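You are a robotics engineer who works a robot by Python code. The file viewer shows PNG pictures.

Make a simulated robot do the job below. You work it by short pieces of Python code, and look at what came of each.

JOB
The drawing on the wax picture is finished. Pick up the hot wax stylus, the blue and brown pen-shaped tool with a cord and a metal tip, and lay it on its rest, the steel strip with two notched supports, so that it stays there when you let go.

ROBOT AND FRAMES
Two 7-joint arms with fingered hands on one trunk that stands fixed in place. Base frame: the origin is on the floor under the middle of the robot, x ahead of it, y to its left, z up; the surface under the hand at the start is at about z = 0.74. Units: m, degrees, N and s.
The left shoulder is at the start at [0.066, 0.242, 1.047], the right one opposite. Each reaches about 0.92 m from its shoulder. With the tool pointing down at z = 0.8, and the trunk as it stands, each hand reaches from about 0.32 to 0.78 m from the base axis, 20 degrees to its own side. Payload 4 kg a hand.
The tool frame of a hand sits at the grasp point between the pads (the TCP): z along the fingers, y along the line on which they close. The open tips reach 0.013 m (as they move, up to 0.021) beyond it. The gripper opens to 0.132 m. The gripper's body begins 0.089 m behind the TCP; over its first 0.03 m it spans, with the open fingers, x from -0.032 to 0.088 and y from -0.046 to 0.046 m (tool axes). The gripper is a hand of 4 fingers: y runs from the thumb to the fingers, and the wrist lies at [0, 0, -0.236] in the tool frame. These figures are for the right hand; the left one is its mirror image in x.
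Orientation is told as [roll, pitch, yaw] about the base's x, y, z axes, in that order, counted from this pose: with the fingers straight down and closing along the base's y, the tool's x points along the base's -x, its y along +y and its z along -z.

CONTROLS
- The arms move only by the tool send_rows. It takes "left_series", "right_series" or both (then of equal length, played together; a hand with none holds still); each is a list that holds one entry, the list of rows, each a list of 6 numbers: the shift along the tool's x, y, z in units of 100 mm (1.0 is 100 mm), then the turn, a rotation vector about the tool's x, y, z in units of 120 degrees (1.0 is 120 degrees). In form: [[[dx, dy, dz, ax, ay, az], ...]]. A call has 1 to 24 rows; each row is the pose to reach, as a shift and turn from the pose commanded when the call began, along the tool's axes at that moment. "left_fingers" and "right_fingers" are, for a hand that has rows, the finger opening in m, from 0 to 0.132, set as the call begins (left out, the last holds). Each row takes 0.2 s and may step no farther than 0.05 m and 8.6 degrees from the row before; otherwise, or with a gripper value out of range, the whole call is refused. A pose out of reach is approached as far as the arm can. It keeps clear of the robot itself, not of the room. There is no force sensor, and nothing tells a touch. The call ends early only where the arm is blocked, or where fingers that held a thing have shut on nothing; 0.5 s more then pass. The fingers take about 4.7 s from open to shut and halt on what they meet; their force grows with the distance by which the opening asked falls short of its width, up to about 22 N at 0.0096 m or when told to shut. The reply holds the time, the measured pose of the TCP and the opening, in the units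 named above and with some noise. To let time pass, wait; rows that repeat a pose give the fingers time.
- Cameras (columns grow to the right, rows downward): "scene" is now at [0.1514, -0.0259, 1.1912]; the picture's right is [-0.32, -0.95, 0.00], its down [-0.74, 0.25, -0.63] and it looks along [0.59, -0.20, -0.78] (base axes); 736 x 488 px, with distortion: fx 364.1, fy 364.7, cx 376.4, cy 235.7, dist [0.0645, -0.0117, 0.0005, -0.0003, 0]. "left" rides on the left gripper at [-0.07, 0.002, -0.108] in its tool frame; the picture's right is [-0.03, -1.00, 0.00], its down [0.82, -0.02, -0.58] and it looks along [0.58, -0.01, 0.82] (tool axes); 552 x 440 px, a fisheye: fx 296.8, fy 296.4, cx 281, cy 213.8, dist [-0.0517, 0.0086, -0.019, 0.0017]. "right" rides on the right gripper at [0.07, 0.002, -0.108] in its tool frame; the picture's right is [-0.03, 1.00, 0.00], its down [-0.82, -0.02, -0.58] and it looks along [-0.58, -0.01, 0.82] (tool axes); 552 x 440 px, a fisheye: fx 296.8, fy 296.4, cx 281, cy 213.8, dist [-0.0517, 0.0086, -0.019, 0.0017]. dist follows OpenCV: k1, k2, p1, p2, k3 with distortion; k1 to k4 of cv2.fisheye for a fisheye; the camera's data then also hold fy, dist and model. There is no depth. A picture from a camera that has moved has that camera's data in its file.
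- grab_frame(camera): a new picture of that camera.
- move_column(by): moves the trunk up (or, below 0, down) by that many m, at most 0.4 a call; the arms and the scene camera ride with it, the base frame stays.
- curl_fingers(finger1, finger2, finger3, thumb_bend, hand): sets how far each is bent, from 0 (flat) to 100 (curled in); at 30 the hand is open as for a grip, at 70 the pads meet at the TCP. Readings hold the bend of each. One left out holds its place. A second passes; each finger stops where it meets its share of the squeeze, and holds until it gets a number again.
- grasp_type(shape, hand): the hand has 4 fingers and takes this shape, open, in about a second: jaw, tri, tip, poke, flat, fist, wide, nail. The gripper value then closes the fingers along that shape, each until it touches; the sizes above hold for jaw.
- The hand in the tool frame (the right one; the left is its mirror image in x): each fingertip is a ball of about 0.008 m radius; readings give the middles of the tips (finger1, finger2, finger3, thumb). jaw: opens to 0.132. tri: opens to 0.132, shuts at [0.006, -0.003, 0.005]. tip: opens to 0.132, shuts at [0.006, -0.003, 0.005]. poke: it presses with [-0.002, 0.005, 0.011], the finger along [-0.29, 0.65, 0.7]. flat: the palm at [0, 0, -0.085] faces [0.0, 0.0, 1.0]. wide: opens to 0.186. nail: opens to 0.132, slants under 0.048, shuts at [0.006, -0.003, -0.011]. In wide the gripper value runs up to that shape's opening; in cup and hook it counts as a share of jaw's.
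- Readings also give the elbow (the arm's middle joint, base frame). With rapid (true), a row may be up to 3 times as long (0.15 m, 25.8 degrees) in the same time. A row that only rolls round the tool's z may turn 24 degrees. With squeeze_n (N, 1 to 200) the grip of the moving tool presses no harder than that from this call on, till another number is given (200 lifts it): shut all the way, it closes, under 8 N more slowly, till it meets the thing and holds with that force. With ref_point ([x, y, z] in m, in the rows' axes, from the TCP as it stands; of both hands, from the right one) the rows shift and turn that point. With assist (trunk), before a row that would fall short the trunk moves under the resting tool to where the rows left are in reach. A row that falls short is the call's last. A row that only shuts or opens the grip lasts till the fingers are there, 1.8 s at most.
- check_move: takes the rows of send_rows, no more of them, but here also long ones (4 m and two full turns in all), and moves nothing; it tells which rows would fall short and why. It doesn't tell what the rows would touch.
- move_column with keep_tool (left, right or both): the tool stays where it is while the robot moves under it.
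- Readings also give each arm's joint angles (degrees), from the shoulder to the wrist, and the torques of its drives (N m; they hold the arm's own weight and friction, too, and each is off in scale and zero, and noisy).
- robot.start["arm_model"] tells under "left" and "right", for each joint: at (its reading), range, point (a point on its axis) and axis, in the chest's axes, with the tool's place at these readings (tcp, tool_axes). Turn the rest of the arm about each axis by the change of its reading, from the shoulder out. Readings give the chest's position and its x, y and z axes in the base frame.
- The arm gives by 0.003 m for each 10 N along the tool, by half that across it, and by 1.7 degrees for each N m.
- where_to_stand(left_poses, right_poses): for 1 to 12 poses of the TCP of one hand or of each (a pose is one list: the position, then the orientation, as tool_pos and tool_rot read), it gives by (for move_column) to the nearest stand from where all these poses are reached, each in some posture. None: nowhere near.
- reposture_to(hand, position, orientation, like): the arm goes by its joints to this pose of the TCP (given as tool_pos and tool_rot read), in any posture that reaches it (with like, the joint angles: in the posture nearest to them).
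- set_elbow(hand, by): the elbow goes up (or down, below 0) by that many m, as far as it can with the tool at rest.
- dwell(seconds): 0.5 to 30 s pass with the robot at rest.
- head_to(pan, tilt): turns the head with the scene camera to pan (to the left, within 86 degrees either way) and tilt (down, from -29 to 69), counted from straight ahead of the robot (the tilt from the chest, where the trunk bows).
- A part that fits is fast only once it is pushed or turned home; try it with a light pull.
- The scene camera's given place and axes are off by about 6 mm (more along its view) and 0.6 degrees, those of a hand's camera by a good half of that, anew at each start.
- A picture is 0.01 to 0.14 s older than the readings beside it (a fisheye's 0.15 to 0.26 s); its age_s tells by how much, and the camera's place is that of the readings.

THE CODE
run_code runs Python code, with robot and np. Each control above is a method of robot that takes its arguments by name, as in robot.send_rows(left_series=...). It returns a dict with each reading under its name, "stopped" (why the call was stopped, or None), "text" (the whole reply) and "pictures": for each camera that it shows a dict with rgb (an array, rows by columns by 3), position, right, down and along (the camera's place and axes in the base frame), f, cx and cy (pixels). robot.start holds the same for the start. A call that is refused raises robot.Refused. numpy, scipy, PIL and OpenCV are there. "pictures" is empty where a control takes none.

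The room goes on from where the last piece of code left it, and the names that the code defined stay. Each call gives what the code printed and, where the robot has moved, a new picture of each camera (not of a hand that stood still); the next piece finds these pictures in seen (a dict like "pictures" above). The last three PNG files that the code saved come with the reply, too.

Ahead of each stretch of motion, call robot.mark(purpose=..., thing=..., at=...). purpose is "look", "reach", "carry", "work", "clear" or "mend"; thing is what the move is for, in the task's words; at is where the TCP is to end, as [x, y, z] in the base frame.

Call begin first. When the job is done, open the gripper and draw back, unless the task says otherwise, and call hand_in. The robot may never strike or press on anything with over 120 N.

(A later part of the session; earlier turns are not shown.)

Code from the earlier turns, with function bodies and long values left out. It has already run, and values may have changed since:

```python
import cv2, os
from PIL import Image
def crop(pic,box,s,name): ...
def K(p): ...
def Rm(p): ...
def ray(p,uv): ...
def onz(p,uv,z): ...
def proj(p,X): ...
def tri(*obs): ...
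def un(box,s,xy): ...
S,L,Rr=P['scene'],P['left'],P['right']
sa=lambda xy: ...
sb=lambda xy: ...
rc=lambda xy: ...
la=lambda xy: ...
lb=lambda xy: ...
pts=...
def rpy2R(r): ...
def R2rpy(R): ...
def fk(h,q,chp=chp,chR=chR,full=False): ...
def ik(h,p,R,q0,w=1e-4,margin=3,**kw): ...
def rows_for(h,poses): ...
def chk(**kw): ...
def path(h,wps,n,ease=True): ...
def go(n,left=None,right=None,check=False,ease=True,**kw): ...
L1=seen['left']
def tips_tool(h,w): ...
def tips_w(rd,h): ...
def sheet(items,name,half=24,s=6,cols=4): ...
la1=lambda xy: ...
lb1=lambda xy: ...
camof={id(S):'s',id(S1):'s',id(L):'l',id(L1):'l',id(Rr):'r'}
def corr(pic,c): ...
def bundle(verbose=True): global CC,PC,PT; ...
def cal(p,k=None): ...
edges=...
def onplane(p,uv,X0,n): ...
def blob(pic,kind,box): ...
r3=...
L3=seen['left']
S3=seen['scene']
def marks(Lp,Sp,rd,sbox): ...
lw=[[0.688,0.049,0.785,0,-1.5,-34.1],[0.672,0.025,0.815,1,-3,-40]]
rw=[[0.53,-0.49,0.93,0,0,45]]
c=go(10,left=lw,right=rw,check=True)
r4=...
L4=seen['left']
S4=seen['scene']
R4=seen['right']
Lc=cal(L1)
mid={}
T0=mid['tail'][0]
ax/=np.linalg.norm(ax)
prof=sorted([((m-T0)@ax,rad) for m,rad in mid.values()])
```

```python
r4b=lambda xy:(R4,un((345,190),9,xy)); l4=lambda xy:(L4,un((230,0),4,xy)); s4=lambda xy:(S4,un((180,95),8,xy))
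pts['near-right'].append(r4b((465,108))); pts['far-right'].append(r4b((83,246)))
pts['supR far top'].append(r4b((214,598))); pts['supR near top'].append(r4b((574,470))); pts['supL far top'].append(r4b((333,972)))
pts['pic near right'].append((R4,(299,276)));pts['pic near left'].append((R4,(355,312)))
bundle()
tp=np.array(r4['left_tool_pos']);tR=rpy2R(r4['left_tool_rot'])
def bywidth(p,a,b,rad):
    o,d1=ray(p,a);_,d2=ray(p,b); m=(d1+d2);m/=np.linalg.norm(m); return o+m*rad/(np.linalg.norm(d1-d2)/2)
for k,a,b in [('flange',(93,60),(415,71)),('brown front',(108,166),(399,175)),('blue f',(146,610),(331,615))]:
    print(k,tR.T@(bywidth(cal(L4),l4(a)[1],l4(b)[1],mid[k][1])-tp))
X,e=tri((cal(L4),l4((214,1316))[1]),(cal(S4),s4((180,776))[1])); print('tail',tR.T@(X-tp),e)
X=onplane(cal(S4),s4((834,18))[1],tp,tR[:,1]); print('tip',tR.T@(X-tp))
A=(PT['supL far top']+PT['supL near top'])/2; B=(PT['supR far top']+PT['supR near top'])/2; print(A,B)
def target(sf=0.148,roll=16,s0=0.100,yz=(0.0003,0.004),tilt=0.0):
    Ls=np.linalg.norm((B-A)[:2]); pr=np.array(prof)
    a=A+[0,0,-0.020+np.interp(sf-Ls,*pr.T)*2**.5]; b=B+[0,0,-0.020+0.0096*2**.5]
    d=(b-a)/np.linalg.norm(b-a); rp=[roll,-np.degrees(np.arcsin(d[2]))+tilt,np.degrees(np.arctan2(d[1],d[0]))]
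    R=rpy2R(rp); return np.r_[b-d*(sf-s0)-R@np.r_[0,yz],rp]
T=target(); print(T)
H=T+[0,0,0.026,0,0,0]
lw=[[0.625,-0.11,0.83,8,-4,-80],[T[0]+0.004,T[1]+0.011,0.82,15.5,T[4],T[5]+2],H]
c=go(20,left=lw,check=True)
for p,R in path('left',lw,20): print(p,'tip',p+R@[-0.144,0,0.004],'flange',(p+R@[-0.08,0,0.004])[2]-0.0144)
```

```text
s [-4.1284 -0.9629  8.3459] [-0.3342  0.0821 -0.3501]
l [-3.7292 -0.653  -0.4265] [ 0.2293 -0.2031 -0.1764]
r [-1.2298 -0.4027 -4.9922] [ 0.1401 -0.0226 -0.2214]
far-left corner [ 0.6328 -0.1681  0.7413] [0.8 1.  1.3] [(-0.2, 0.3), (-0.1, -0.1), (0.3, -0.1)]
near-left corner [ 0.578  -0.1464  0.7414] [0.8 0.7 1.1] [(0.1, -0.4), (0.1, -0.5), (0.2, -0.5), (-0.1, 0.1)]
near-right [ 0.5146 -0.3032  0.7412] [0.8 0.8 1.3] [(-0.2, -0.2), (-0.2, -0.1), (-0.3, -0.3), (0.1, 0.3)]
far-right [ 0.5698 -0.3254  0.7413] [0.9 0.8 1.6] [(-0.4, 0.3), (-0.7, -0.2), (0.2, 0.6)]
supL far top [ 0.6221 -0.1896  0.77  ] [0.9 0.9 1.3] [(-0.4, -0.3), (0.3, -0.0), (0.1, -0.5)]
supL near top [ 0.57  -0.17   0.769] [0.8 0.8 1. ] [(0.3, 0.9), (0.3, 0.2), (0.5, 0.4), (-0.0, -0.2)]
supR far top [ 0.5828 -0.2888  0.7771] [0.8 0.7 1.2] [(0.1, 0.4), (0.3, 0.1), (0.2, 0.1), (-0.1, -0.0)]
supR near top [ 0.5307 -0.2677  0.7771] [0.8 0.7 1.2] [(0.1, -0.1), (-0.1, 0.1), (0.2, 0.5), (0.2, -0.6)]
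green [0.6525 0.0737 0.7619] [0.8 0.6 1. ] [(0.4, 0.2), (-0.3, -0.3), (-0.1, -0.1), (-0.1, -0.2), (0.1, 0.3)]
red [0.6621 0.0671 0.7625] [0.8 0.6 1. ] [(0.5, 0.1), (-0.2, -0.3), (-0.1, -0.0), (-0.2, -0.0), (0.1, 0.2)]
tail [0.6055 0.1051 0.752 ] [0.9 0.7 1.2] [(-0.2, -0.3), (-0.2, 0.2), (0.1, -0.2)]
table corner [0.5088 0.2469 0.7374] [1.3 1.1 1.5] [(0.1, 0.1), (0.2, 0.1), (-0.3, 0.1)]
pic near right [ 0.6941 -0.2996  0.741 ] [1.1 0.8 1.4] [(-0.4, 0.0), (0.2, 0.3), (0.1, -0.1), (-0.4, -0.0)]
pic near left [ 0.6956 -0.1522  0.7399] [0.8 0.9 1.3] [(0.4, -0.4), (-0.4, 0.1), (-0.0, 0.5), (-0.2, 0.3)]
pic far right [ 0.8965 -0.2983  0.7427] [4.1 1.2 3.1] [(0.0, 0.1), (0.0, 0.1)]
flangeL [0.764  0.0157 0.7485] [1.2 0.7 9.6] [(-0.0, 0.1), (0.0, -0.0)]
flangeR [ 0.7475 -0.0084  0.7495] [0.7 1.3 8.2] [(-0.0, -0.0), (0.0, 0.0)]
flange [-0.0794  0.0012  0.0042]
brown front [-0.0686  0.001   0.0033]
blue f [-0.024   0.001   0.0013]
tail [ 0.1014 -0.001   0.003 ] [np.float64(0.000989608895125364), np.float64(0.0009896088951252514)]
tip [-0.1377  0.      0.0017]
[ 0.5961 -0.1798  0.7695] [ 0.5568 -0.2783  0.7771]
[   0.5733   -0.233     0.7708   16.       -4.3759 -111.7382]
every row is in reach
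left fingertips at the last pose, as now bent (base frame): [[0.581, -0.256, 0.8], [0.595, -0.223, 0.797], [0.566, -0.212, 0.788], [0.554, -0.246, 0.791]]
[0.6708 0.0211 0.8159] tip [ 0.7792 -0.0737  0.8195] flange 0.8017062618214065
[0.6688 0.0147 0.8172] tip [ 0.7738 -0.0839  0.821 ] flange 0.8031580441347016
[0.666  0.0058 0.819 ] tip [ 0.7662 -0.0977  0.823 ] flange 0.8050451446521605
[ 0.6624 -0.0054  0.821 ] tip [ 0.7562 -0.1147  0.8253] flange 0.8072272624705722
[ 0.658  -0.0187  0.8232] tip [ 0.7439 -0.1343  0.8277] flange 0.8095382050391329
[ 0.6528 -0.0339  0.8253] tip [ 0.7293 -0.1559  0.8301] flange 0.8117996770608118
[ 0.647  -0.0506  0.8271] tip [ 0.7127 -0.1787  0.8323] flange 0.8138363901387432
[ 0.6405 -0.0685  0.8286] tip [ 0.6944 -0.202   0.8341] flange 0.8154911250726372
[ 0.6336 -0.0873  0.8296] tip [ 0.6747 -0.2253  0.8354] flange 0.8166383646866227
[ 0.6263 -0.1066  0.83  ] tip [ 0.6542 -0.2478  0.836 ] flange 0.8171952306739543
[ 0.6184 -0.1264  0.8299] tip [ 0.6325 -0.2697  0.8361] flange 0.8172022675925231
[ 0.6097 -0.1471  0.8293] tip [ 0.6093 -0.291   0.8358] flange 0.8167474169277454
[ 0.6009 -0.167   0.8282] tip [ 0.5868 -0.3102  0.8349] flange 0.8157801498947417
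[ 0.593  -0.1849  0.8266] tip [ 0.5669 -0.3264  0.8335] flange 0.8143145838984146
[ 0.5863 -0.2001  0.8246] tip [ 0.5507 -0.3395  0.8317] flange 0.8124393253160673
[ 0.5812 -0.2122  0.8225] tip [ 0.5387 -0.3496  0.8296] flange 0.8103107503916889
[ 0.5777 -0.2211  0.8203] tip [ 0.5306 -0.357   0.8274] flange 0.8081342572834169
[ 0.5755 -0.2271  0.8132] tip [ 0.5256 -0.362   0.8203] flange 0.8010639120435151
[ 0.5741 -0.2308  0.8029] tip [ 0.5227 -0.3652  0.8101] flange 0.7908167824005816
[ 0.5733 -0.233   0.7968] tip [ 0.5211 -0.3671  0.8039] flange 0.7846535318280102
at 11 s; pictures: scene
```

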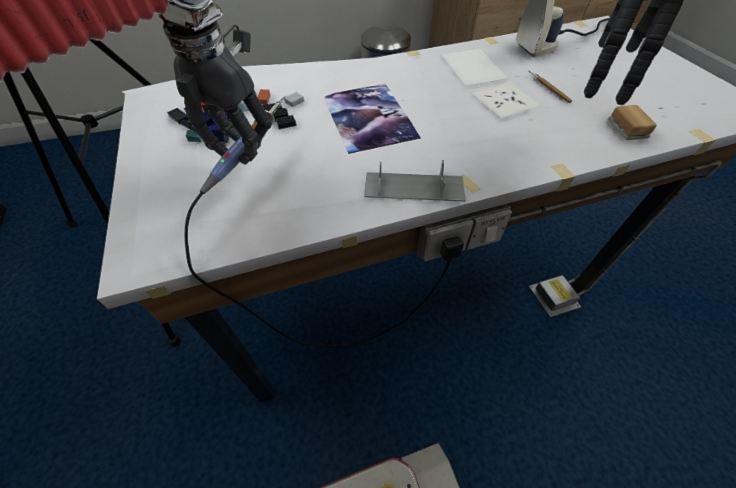

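```python
T=target(yz=(0.0004,0.0033)); T[5]-=0.6
H=T+[0,0,0.022,0,0,0]
lw=[[0.625,-0.11,0.83,8,-4,-80],[T[0]+0.004,T[1]+0.011,0.817,15.5,T[4],T[5]+2],H]
robot.mark(purpose='carry',thing='hot wax stylus',at=[float(x) for x in T[:3]])
r5=go(20,left=lw); print(H)
```

```text
stopped None t 15.5
left tool_pos [0.5731, -0.2322, 0.7956]
left tool_rot [15.9, -4.4, -112.2]
left width 0.016
left bend [66.0, 65.0, 65.0, 65.0]
left fingertips [[-0.0186, 0.0154, 0.0049], [0.0184, 0.0161, 0.0055], [0.0179, -0.0166, 0.0046], [-0.0177, -0.0142, 0.0044]]
left joint angles [100.0, -16.8, -93.9, 56.4, -98.1, 73.3, -126.7]
left joint torques [16.78, 0.21, 6.07, -0.59, -0.14, -0.24, -0.18]
chest [0.0478, 0.0003, 1.0485]
[   0.5734   -0.2331    0.7921   16.       -4.3759 -112.3382]
at 16 s; pictures: scene, left
```

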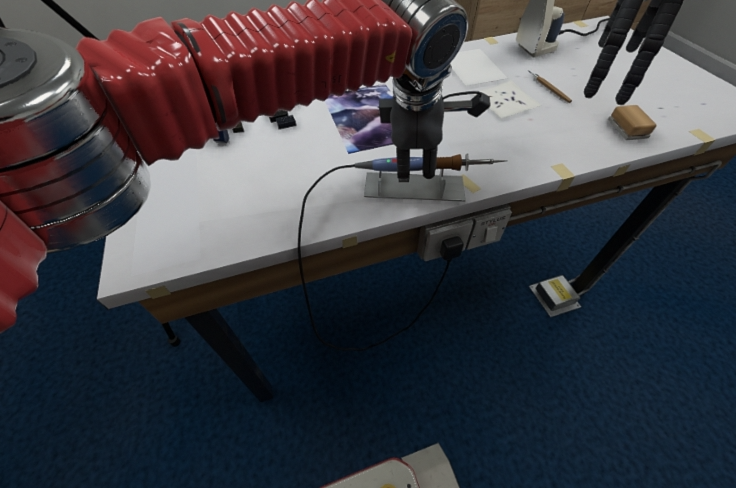

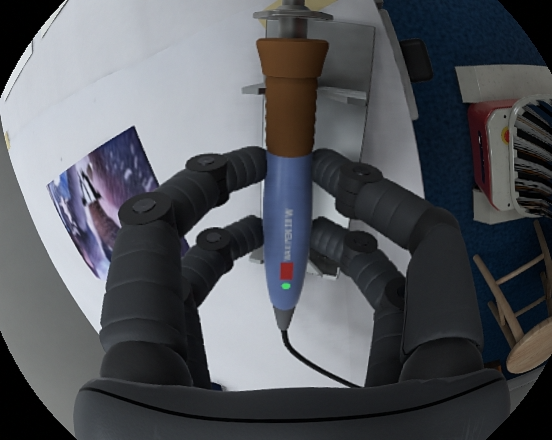

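```python
L5=seen['left']; S5=seen['scene']; R5=robot.grab_frame(camera='right')['pictures']['right']; camof.update({id(L5):'l',id(S5):'s',id(R5):'r'})
crop(L5,(225,0,395,345),4,'a.png')
crop(R5,(345,170,425,330),8,'b.png')
crop(S5,(340,135,520,215),7,'c.png')
```

```text
at 16 s; pictures: a.png, b.png, c.png
```

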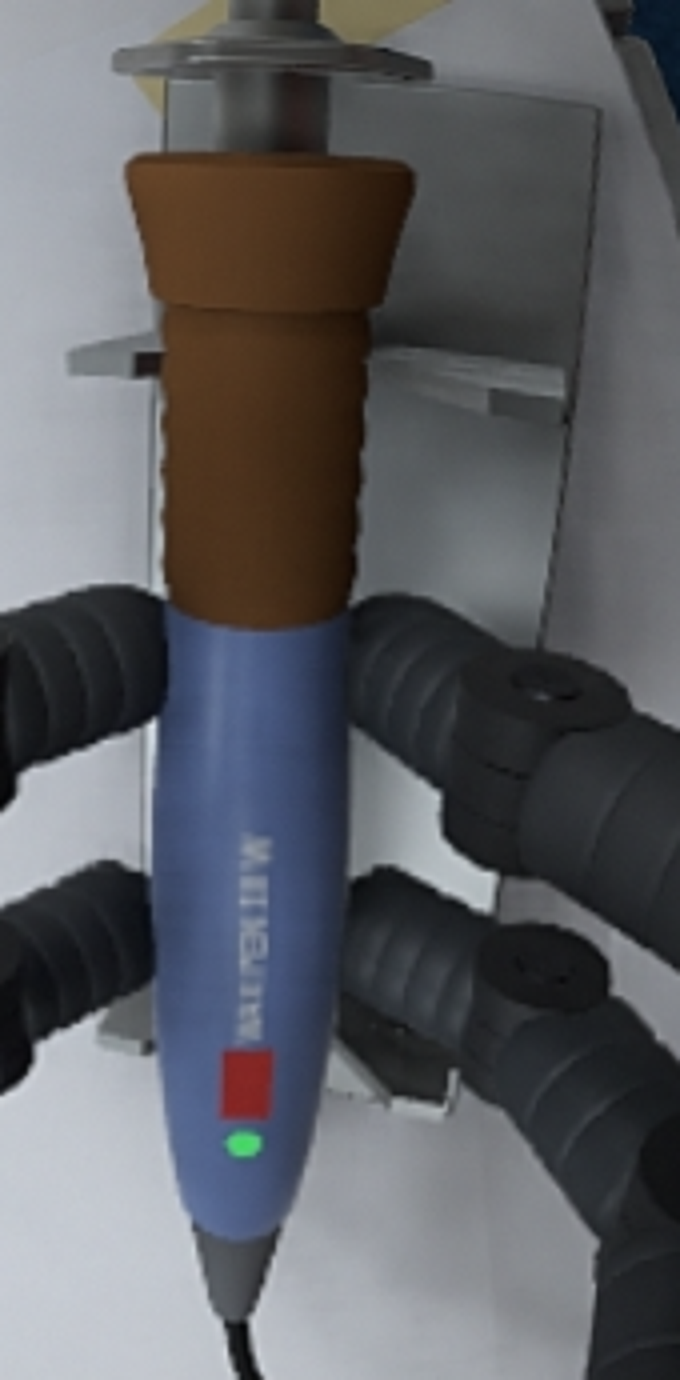

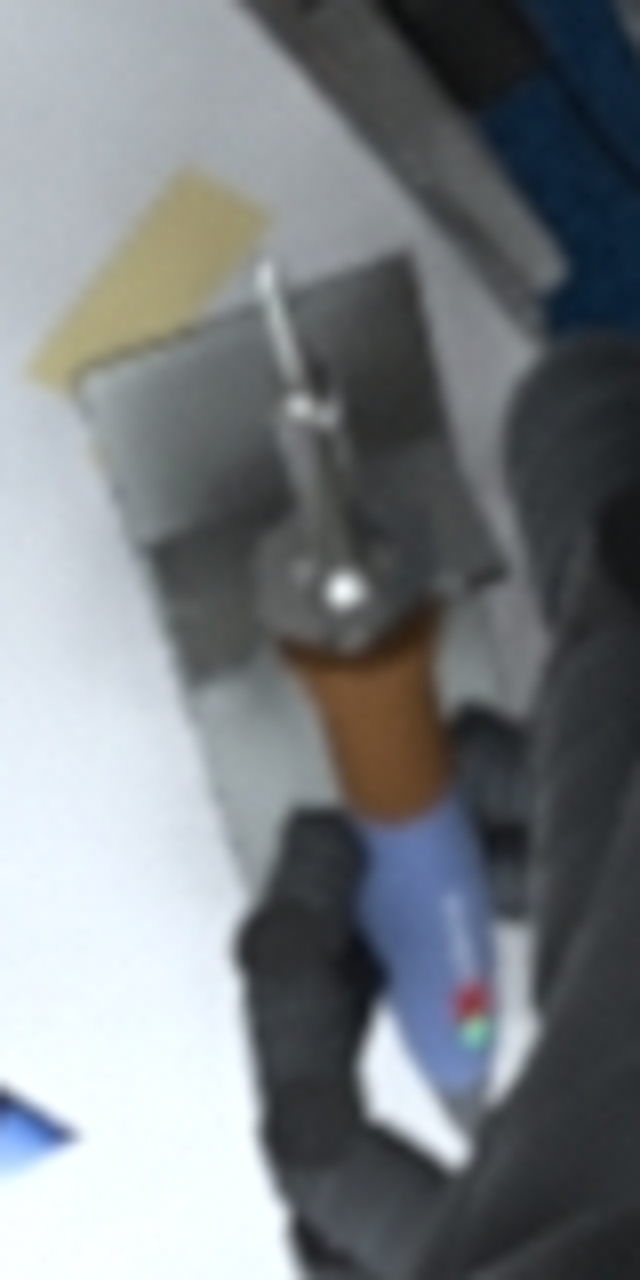

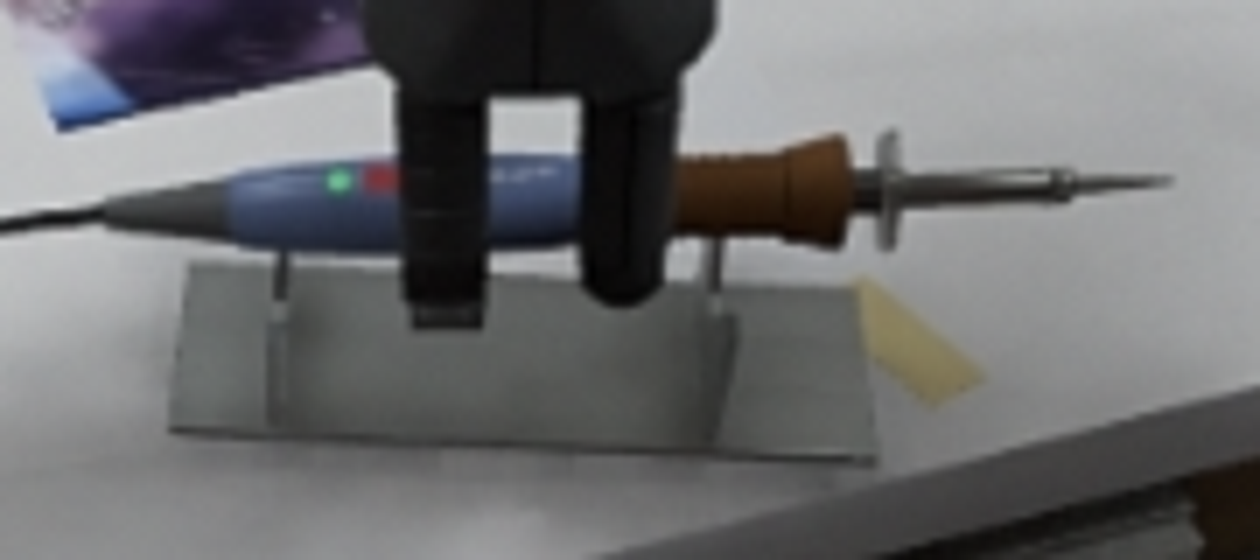

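```python
l5=lambda xy:(L5,un((225,0),4,xy)); r5b=lambda xy:(R5,un((345,170),8,xy)); s5=lambda xy:(S5,un((340,135),7,xy))
pts['supR far top'].append(l5((68,362))); pts['supR near top'].append(l5((568,411)))
pts['supL far top'].append(l5((98,1039))); pts['supL near top'].append(l5((446,1111)))
pts['near-right']+= [l5((599,108)),s5((875,460)),r5b((414,255))]
pts['near-left corner'].append(s5((170,430))); pts['far-left corner'].append(s5((190,264))); pts['far-right']+=[s5((856,290)),r5b((74,378))]
pts['h tip']=[s5((1174,181)),r5b((266,265))]
pts['h tail']=[s5((104,212)),l5((233,1316))]
pts['h green']=[s5((339,181)),l5((243,1143)),r5b((476,1031))]
pts['h flange']=[s5((888,191)),l5((273,64)),r5b((346,580))]
pts['h bfront']=[s5((843,191)),l5((270,169))]
pts['h flare']=[s5((783,194)),l5((267,303))]
pts['h blue r']=[s5((230,208)),l5((238,1220))]
bundle()
A=(PT['supL far top']+PT['supL near top'])/2; B=(PT['supR far top']+PT['supR near top'])/2; print(A,B)
u=B-A;u[2]=0;Ls=np.linalg.norm(u);u/=Ls;v=np.cross([0,0,1],u); print(Ls)
for k in PT:
    if k.startswith('h '): print(k,'along(from B) %.4f lat %.4f z %.4f'%((PT[k]-B)@u,(PT[k]-B)@v,PT[k][2]))
for nm,C,obs in [('B',B,[l5((68,362)),l5((135,365)),l5((490,402)),l5((568,411))]),('A',A,[l5((98,1039)),l5((143,1047)),l5((390,1104)),l5((446,1111)),l5((335,1045))])]:
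    for p,uv in obs:
        X=onz(cal(p),uv,C[2]); print(nm,round((X-C)@v,4),round((X-C)@u,4))
X=onplane(cal(L5),l5((335,1045))[1],A,u);print((X-A)@v,X[2])
for xy in [(214,592),(275,578),(345,458),(382,446),(520,488),(572,466)]:
    X=onplane(cal(R4),r4b(xy)[1],B+u*0.0015,u);print('B',(X-B)@v,X[2])
for xy in [(333,968),(378,948),(422,888),(522,850),(595,868)]:
    X=onplane(cal(R4),r4b(xy)[1],A,u);print('A',(X-A)@v,X[2])
```

```text
s [-4.5488 -0.8981  9.2539] [-0.265   0.0896 -0.3392]
l [-3.4193 -1.2857 -1.2039] [ 0.2088 -0.1662 -0.2117]
r [-0.8965 -0.2022 -4.976 ] [ 0.0361 -0.1031 -0.16  ]
far-left corner [ 0.6337 -0.1683  0.742 ] [0.7 0.8 1.1] [(-0.2, 0.1), (-0.0, -0.1), (0.3, -0.1), (-0.1, 0.2)]
near-left corner [ 0.5789 -0.1464  0.7421] [0.7 0.7 1. ] [(0.1, -0.5), (0.1, -0.6), (0.2, -0.4), (-0.2, 0.1), (0.4, 0.0)]
near-right [ 0.5155 -0.3033  0.742 ] [0.6 0.6 1.1] [(-0.1, -0.4), (-0.2, 0.0), (-0.5, -0.2), (0.1, 0.3), (0.0, 0.3), (0.4, 0.2), (-0.1, 0.0)]
far-right [ 0.5705 -0.3255  0.7419] [0.8 0.7 1.2] [(-0.3, 0.3), (-0.8, -0.1), (0.2, 0.6), (0.0, 0.3), (0.0, 0.3)]
supL far top [ 0.6231 -0.1907  0.7697] [0.7 0.7 1. ] [(0.1, -0.1), (0.4, -0.1), (-0.3, -1.2), (0.1, 0.4)]
supL near top [ 0.571  -0.1702  0.7695] [0.6 0.6 0.9] [(0.4, 0.8), (0.3, 0.1), (0.4, 0.5), (-0.0, -0.3), (0.1, 0.0)]
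supR far top [ 0.5839 -0.2885  0.7776] [0.7 0.5 1.1] [(-0.2, 0.4), (0.1, -0.0), (0.4, 0.4), (-0.2, 0.2), (0.1, -0.3)]
supR near top [ 0.5314 -0.2673  0.7776] [0.5 0.6 1.1] [(-0.1, -0.0), (-0.3, 0.1), (0.5, 0.5), (0.4, -0.5), (-0.1, -0.2)]
green [0.6532 0.0732 0.7625] [0.7 0.5 1. ] [(0.5, 0.1), (-0.1, -0.3), (-0.0, -0.3), (-0.1, -0.2), (0.1, 0.3)]
red [0.6628 0.0666 0.7631] [0.7 0.5 1. ] [(0.6, 0.1), (-0.1, -0.3), (-0.1, -0.2), (-0.2, -0.1), (0.0, 0.2)]
tail [0.6061 0.1046 0.7525] [0.8 0.6 1.2] [(-0.1, -0.2), (-0.1, 0.3), (0.1, -0.2)]
table corner [0.5095 0.2462 0.7381] [1.1 1.  1.4] [(-0.0, 0.1), (0.3, 0.1), (-0.3, 0.1)]
pic near right [ 0.6949 -0.2997  0.7416] [1.  0.8 1.3] [(-0.4, 0.1), (0.2, 0.3), (0.1, -0.1), (-0.4, -0.0)]
pic near left [ 0.6964 -0.1524  0.7406] [0.7 0.9 1.2] [(0.3, -0.4), (-0.4, 0.0), (0.0, 0.5), (-0.0, 0.2)]
pic far right [ 0.8973 -0.2986  0.7436] [4.1 1.2 2.9] [(0.0, 0.1), (0.0, 0.0)]
flangeL [0.7645 0.0153 0.749 ] [1.2 0.7 9.6] [(-0.0, 0.0), (0.0, -0.0)]
flangeR [ 0.7481 -0.0087  0.7504] [0.6 1.3 8.1] [(-0.0, -0.0), (0.0, 0.0)]
h tip [ 0.5225 -0.3667  0.8045] [0.8 0.9 1.3] [(-0.1, -0.1), (0.0, -0.1)]
h tail [ 0.6123 -0.1408  0.7849] [0.9 1.  1.2] [(-0.1, -0.2), (0.1, -0.1)]
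h green [ 0.5893 -0.1915  0.7982] [0.8 0.9 1.2] [(0.2, 0.2), (0.1, 0.1), (-0.4, 0.3)]
h flange [ 0.5457 -0.3086  0.7989] [0.6 0.6 1.1] [(-0.1, -0.0), (-0.1, 0.0), (0.4, -0.3)]
h bfront [ 0.5495 -0.2988  0.7987] [0.7 0.6 1.9] [(-0.3, -0.1), (0.0, -0.1)]
h flare [ 0.5544 -0.2866  0.7973] [0.7 0.6 1.8] [(-0.2, -0.1), (0.0, -0.1)]
h blue r [ 0.6008 -0.1681  0.7885] [0.9 1.  1.2] [(-0.2, -0.5), (0.1, -0.1)]
[ 0.597  -0.1805  0.7696] [ 0.5576 -0.2779  0.7776]
0.10508450856184774
h tip along(from B) 0.0955 lat 0.0007 z 0.8045
h tail along(from B) -0.1476 lat -0.0008 z 0.7849
h green along(from B) -0.0919 lat -0.0031 z 0.7982
h flange along(from B) 0.0329 lat 0.0005 z 0.7989
h bfront along(from B) 0.0224 lat 0.0003 z 0.7987
h flare along(from B) 0.0093 lat 0.0002 z 0.7973
h blue r along(from B) -0.1180 lat -0.0011 z 0.7885
B 0.0283 -0.0002
B 0.02 -0.0002
B -0.0199 -0.0004
B -0.0283 -0.0001
A 0.0281 -0.0
A 0.0205 0.0005
A -0.0193 -0.0005
A -0.028 0.0003
A -0.0096 0.009
-0.00830962220285705 0.7587258840840622
B 0.027725946313303124 0.7776872528607486
B 0.018804486813706965 0.7791274834987756
B 0.0031836293384620543 0.7610126313372692
B -0.002605799863501616 0.7613332814505889
B -0.018861003099519234 0.7791788102596093
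B -0.027162433833363395 0.7787759685376446
A 0.0277949856489361 0.7714989643834712
A 0.019293103428308443 0.7705892246923609
A 0.00876166416721534 0.7613359983863213
A -0.010227637994022746 0.760992666838116
A -0.02127315245791751 0.7703677156262609
at 16 s; pictures: none, as the robot has not moved
```

```python
D=H+[0.0003,-0.0001,-0.0252,0,0,-0.3]
robot.mark(purpose='carry',thing='hot wax stylus',at=[0.574,-0.233,0.770])
r6=go(8,left=[D]); print(D)
```

```text
stopped None t 17.3
left tool_pos [0.5748, -0.233, 0.7718]
left tool_rot [15.8, -4.6, -112.7]
left width 0.016
left bend [66.0, 65.0, 65.0, 65.0]
left fingertips [[-0.0186, 0.0154, 0.0049], [0.0184, 0.0161, 0.0055], [0.0179, -0.0166, 0.0046], [-0.0177, -0.0142, 0.0044]]
left joint angles [97.9, -17.1, -95.4, 55.7, -99.2, 71.4, -127.2]
left joint torques [14.73, -0.18, 4.31, 0.79, -0.07, -0.01, -0.26]
chest [0.0478, -0.0001, 1.0487]
[   0.5737   -0.2332    0.7669   16.       -4.3759 -112.6382]
at 17 s; pictures: scene, left
```

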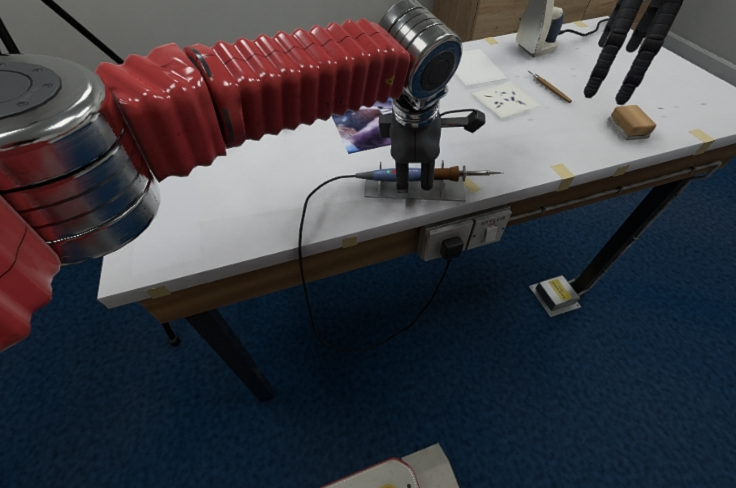

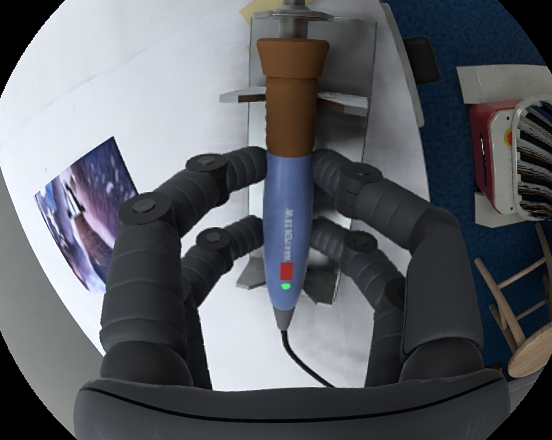

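```python
L6=seen['left']; S6=seen['scene']; R6=robot.grab_frame(camera='right')['pictures']['right']; camof.update({id(L6):'l',id(S6):'s',id(R6):'r'})
crop(L6,(210,0,390,345),4,'a.png')
crop(R6,(345,160,425,320),8,'b.png')
crop(S6,(340,135,520,215),7,'c.png')
print(blob(L5,'g',(255,240,320,310)),blob(L6,'g',(255,240,320,310)))
```

```text
(np.float64(285.6), np.float64(285.4888888888889)) (np.float64(285.375), np.float64(285.7083333333333))
at 17 s; pictures: a.png, b.png, c.png
```

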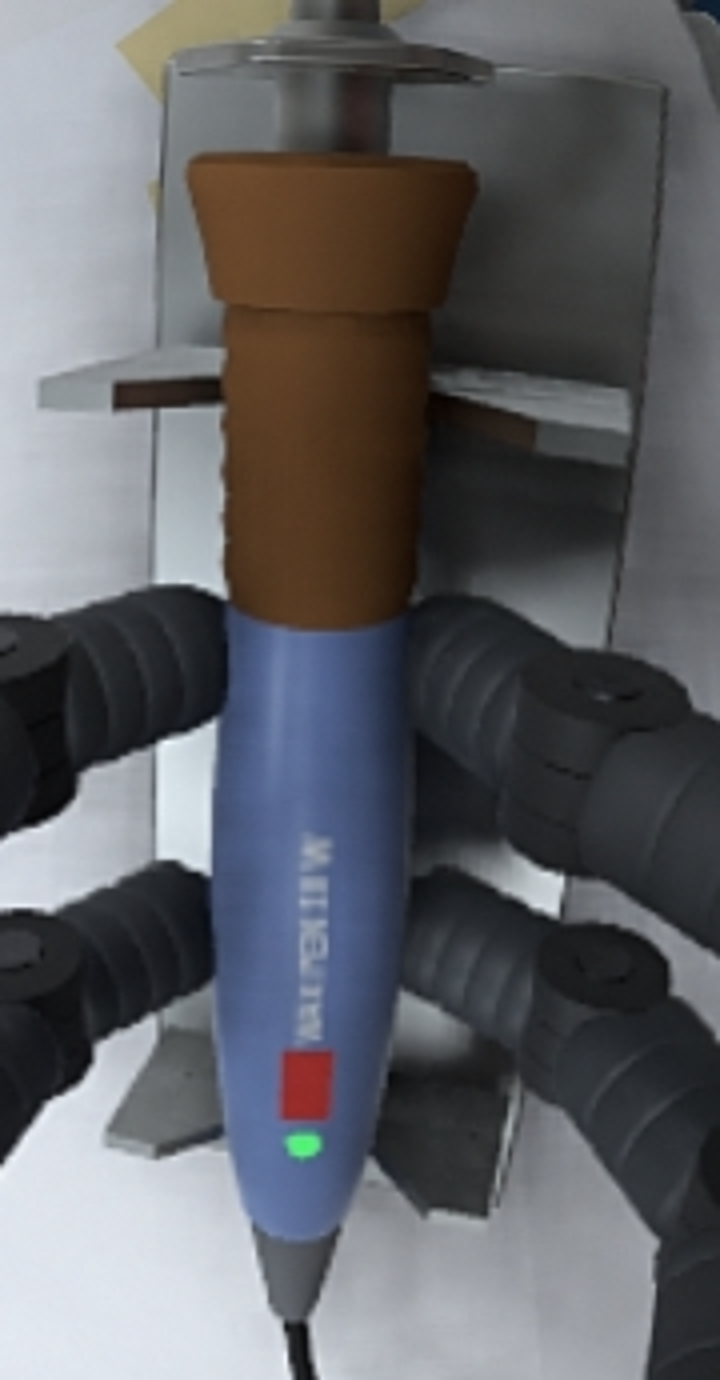

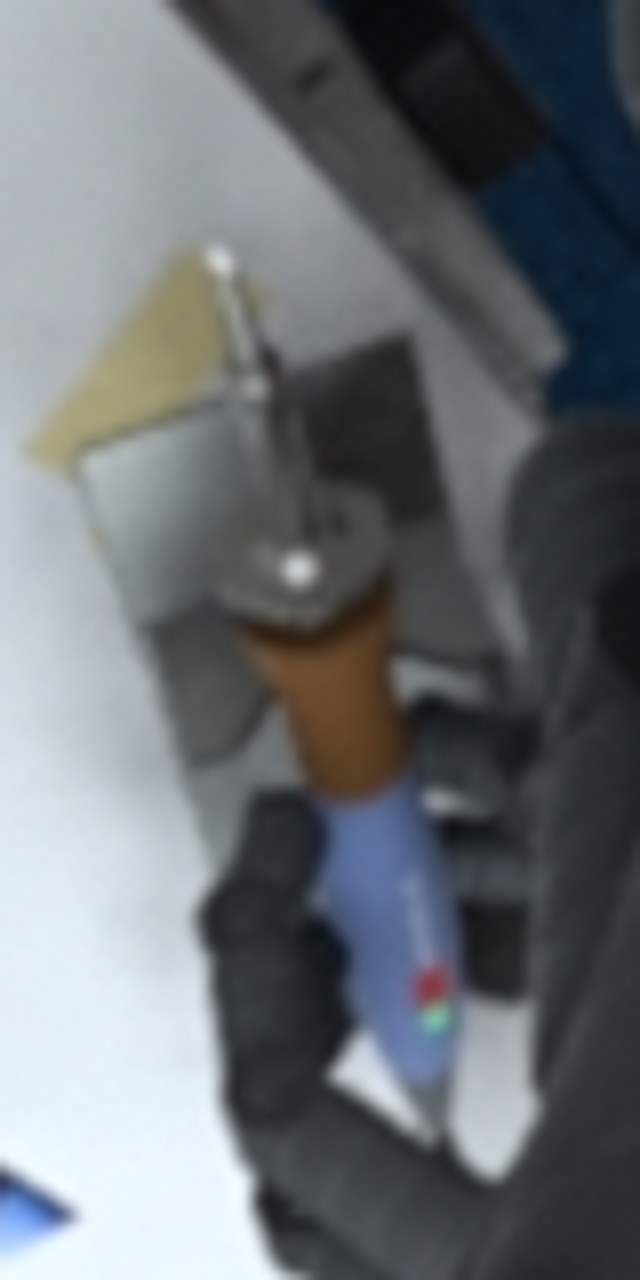

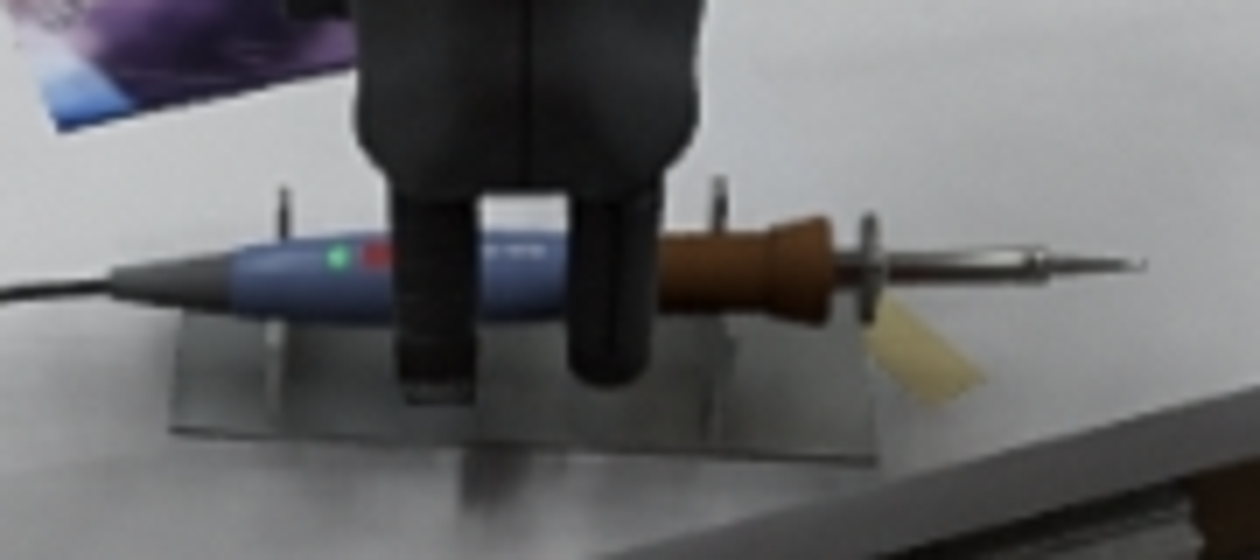

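```python
l6=lambda xy:(cal(L6),un((210,0),4,xy)); r6b=lambda xy:(cal(R5),un((345,160),8,xy)); s6=lambda xy:(cal(S5),un((340,135),7,xy))
M=[]
for k,o in dict(tip=[s6((1146,264)),r6b((216,252))],tail=[s6((111,286)),l6((293,1316))],flange=[s6((870,268)),l6((333,64)),r6b((303,555))]).items():
    X,e=tri(*o); M.append([(X-B)@u,(X-B)@v,X[2]]); print(k,np.array(M[-1]),np.array(e))
M=np.array(M); pf=np.polyfit(M[:,0],M[:,2],1); gaps=np.polyval(pf,[0,-Ls])-[0.7714,0.7633]; print(gaps)
if gaps.max()<0.002:
    robot.mark(purpose='clear',thing='hot wax stylus',at=[0.574,-0.233,0.771])
    r7=go(5,left=[D+[0,0,1e-5,0,0,0]],left_fingers=0.046)
```

```text
tip [0.0955 0.0008 0.7806] [0.0009 0.0009]
tail [-0.1471  0.0002  0.7612] [0.0006 0.0006]
flange [0.033  0.0008 0.7751] [0.0008 0.0009 0.0002]
[0.0014 0.0012]
stopped None t 19.7
left tool_pos [0.5744, -0.2338, 0.7698]
left tool_rot [15.7, -4.6, -112.8]
left width 0.0459
left bend [56.0, 56.0, 56.0, 56.0]
left fingertips [[-0.0185, 0.0308, 0.0055], [0.0182, 0.0306, 0.0063], [0.0172, -0.0316, 0.006], [-0.0184, -0.031, 0.0052]]
left joint angles [97.6, -17.2, -95.5, 55.3, -99.2, 71.3, -127.5]
left joint torques [17.21, -0.08, 5.67, -0.41, -0.2, -0.15, -0.04]
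chest [0.0481, -0.0002, 1.0486]
at 20 s; pictures: scene, left
```

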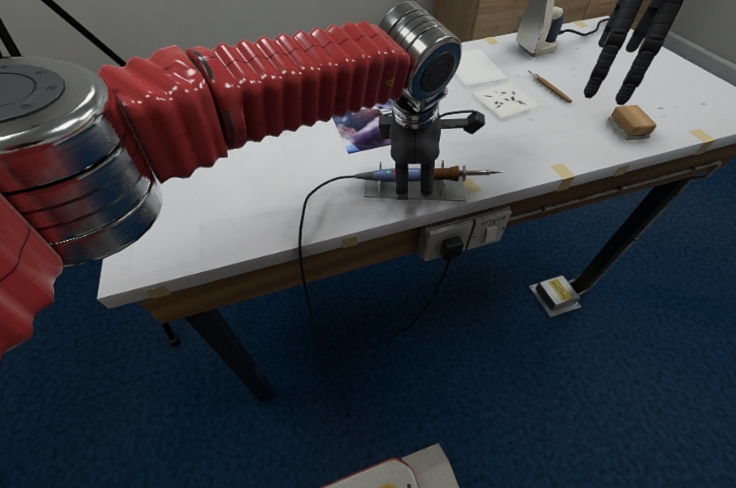

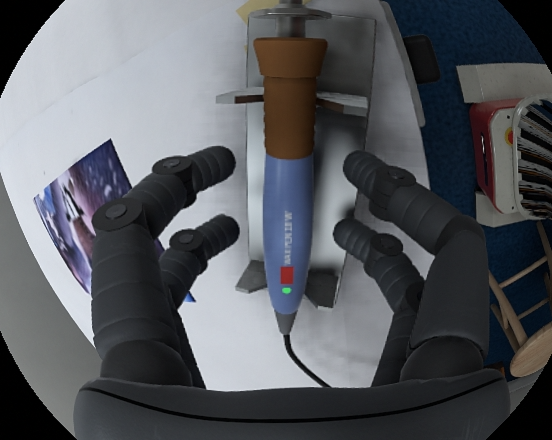

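```python
zt=rpy2R(D[3:])[:,2]
lw=[np.r_[D[:3]-zt*0.03,D[3:]],np.r_[D[:3]-zt*0.06,D[3:]],[0.545,-0.15,0.905,12,-4,-105]]
c=go(13,left=lw,check=True)
if 'every row' in c['text']:
    robot.mark(purpose='clear',thing='hot wax stylus',at=[0.545,-0.15,0.905])
    r8=go(13,left=lw,left_fingers=0.12)
```

```text
every row is in reach
left fingertips at the last pose, as now bent (base frame): [[0.57, -0.176, 0.91], [0.58, -0.141, 0.906], [0.521, -0.126, 0.894], [0.512, -0.161, 0.897]]
stopped None t 22.7
left tool_pos [0.5453, -0.1509, 0.9077]
left tool_rot [12.0, -4.1, -104.8]
left width 0.1187
left bend [33.0, 34.0, 34.0, 34.0]
left fingertips [[-0.0179, 0.0681, 0.0061], [0.0185, 0.0671, 0.0055], [0.0187, -0.0673, 0.0049], [-0.0183, -0.0685, 0.0051]]
left joint angles [110.3, -3.1, -87.2, 75.8, -90.1, 85.7, -114.9]
left joint torques [17.29, 1.89, 6.85, -0.62, -0.02, -0.07, 0.05]
chest [0.0481, -0.0001, 1.0486]
at 23 s; pictures: scene, left
```

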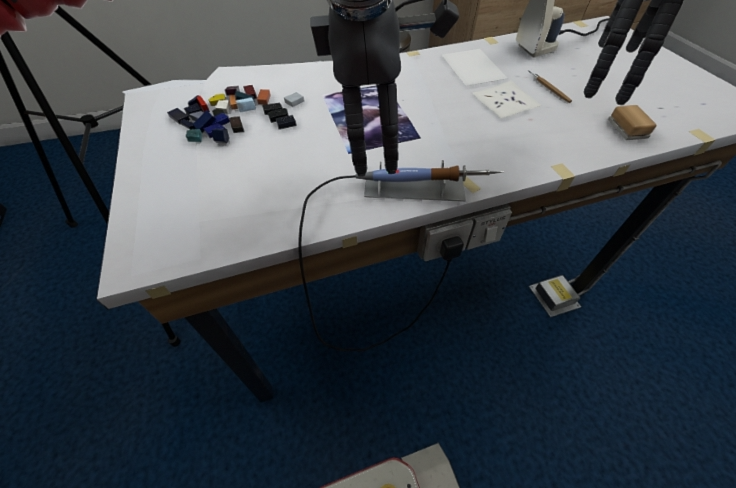

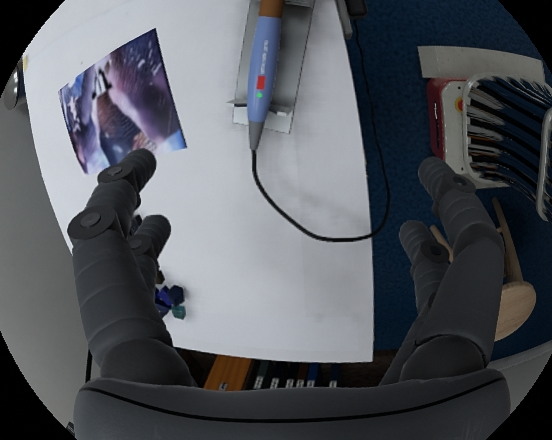

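```python
L8=seen['left']; S8=seen['scene']
robot.dwell(seconds=2)
L9=robot.grab_frame(camera='left')['pictures']['left'];S9=robot.grab_frame(camera='scene')['pictures']['scene'];R9=robot.grab_frame(camera='right')['pictures']['right']
for p in (L8,L9): print(blob(p,'g',(245,60,280,110)),blob(p,'r',(245,60,280,110)))
def stack(ps,box,s,name):
    Image.fromarray(np.vstack([cv2.resize(p['rgb'][box[1]:box[3],box[0]:box[2]],None,fx=s,fy=s,interpolation=cv2.INTER_CUBIC) for p in ps])).save(name)
stack([S,S8,S9],(335,150,525,260),4,'a.png')
stack([S,S9],(155,75,325,155),6,'b.png')
crop(R9,(340,180,425,320),8,'c.png')
```

```text
(np.float64(259.0), np.float64(94.78947368421052)) (np.float64(260.4886363636364), np.float64(82.13636363636364))
(np.float64(258.3809523809524), np.float64(93.76190476190476)) (np.float64(260.0348837209302), np.float64(81.09302325581396))
at 25 s; pictures: scene, a.png, b.png, c.png
```

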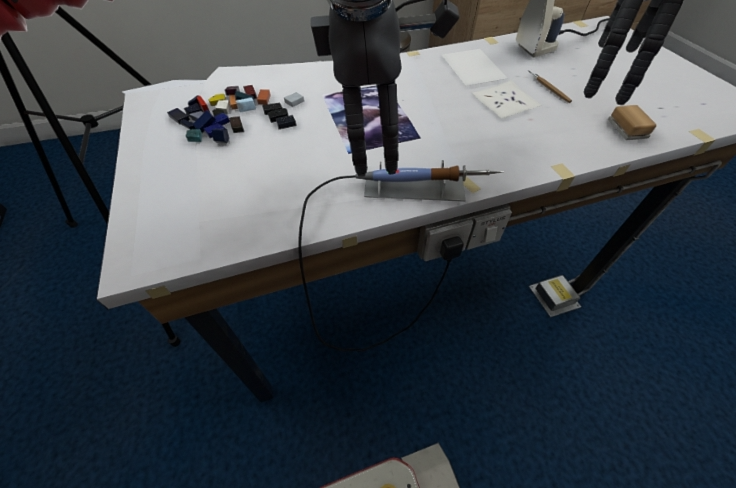

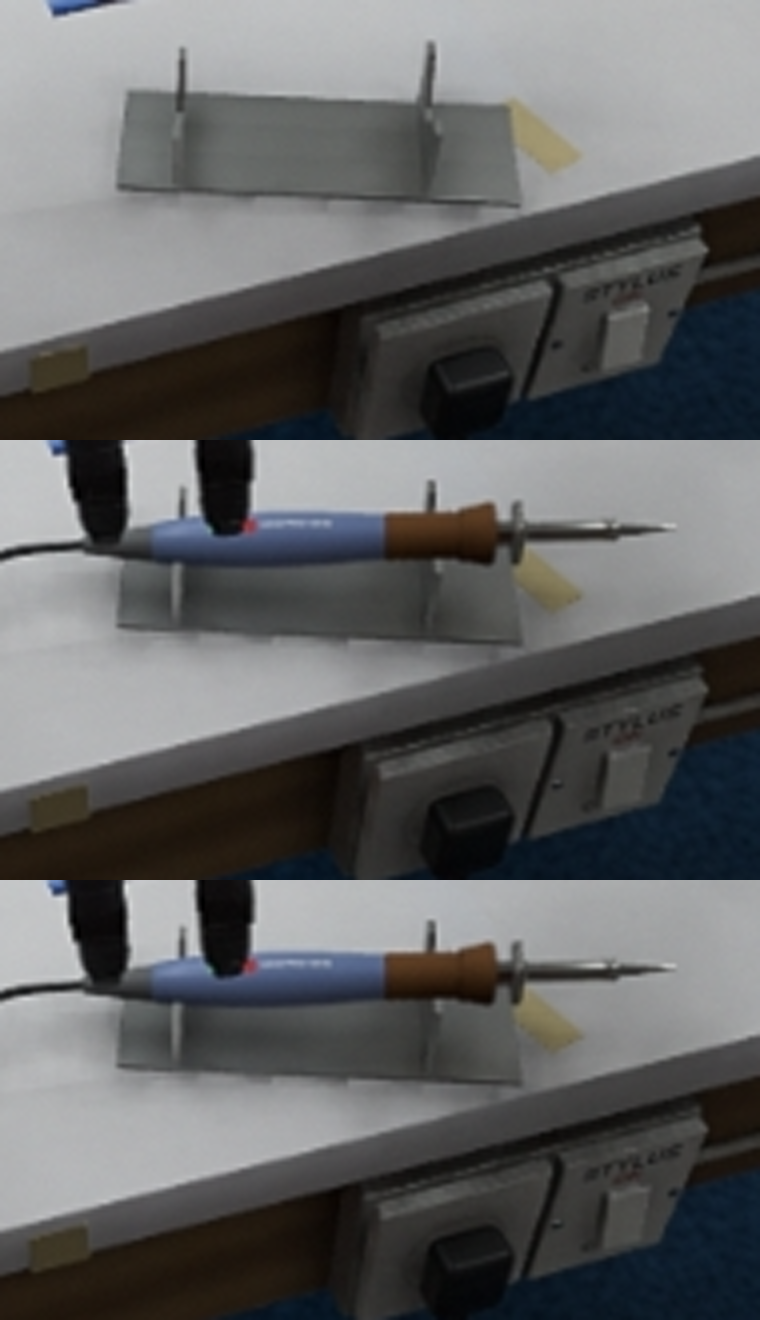

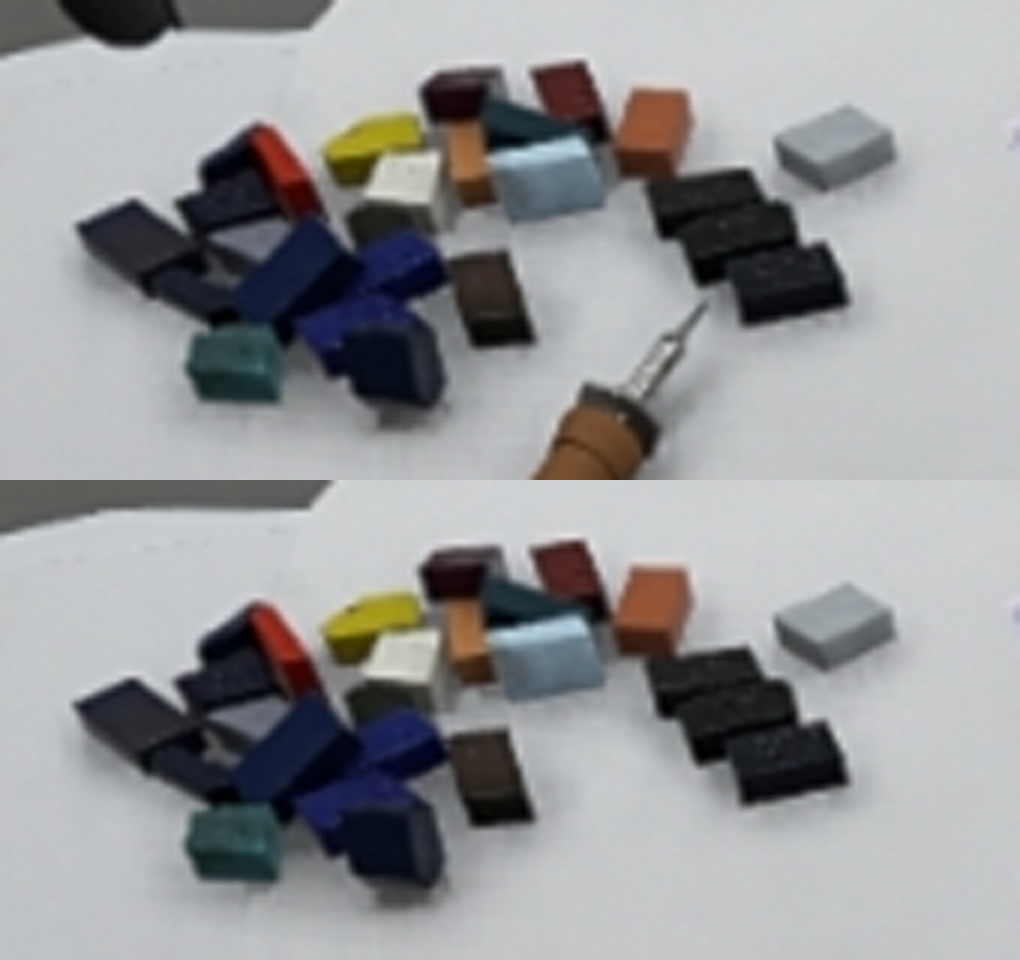

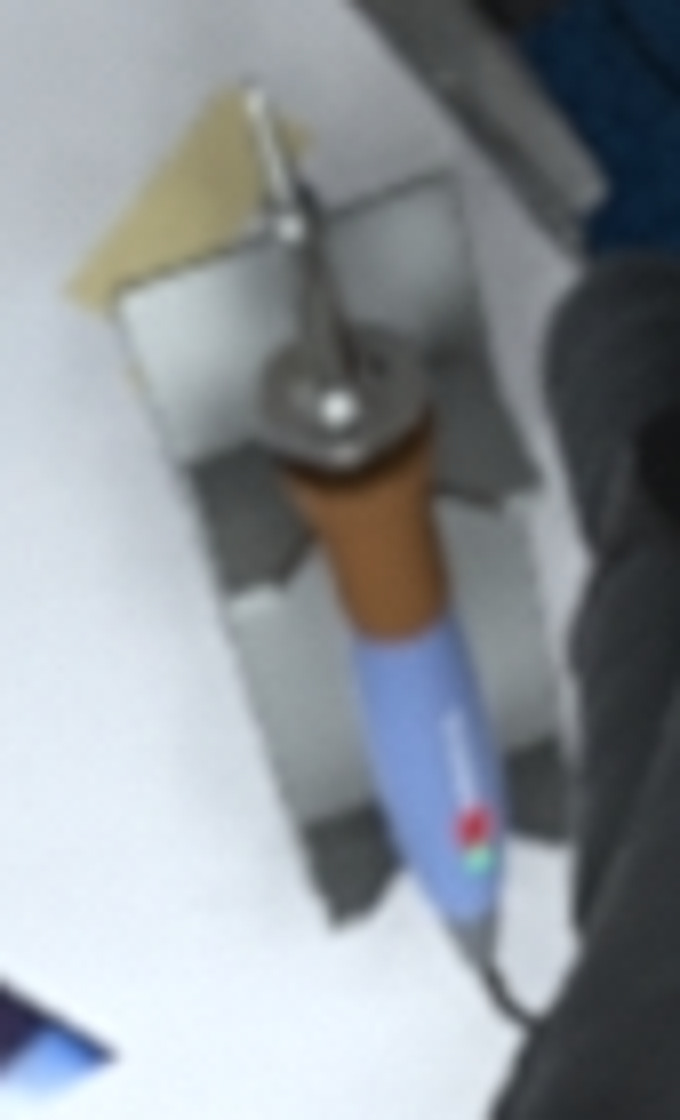

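Request:
hand_in()

```text
Handed in.
```

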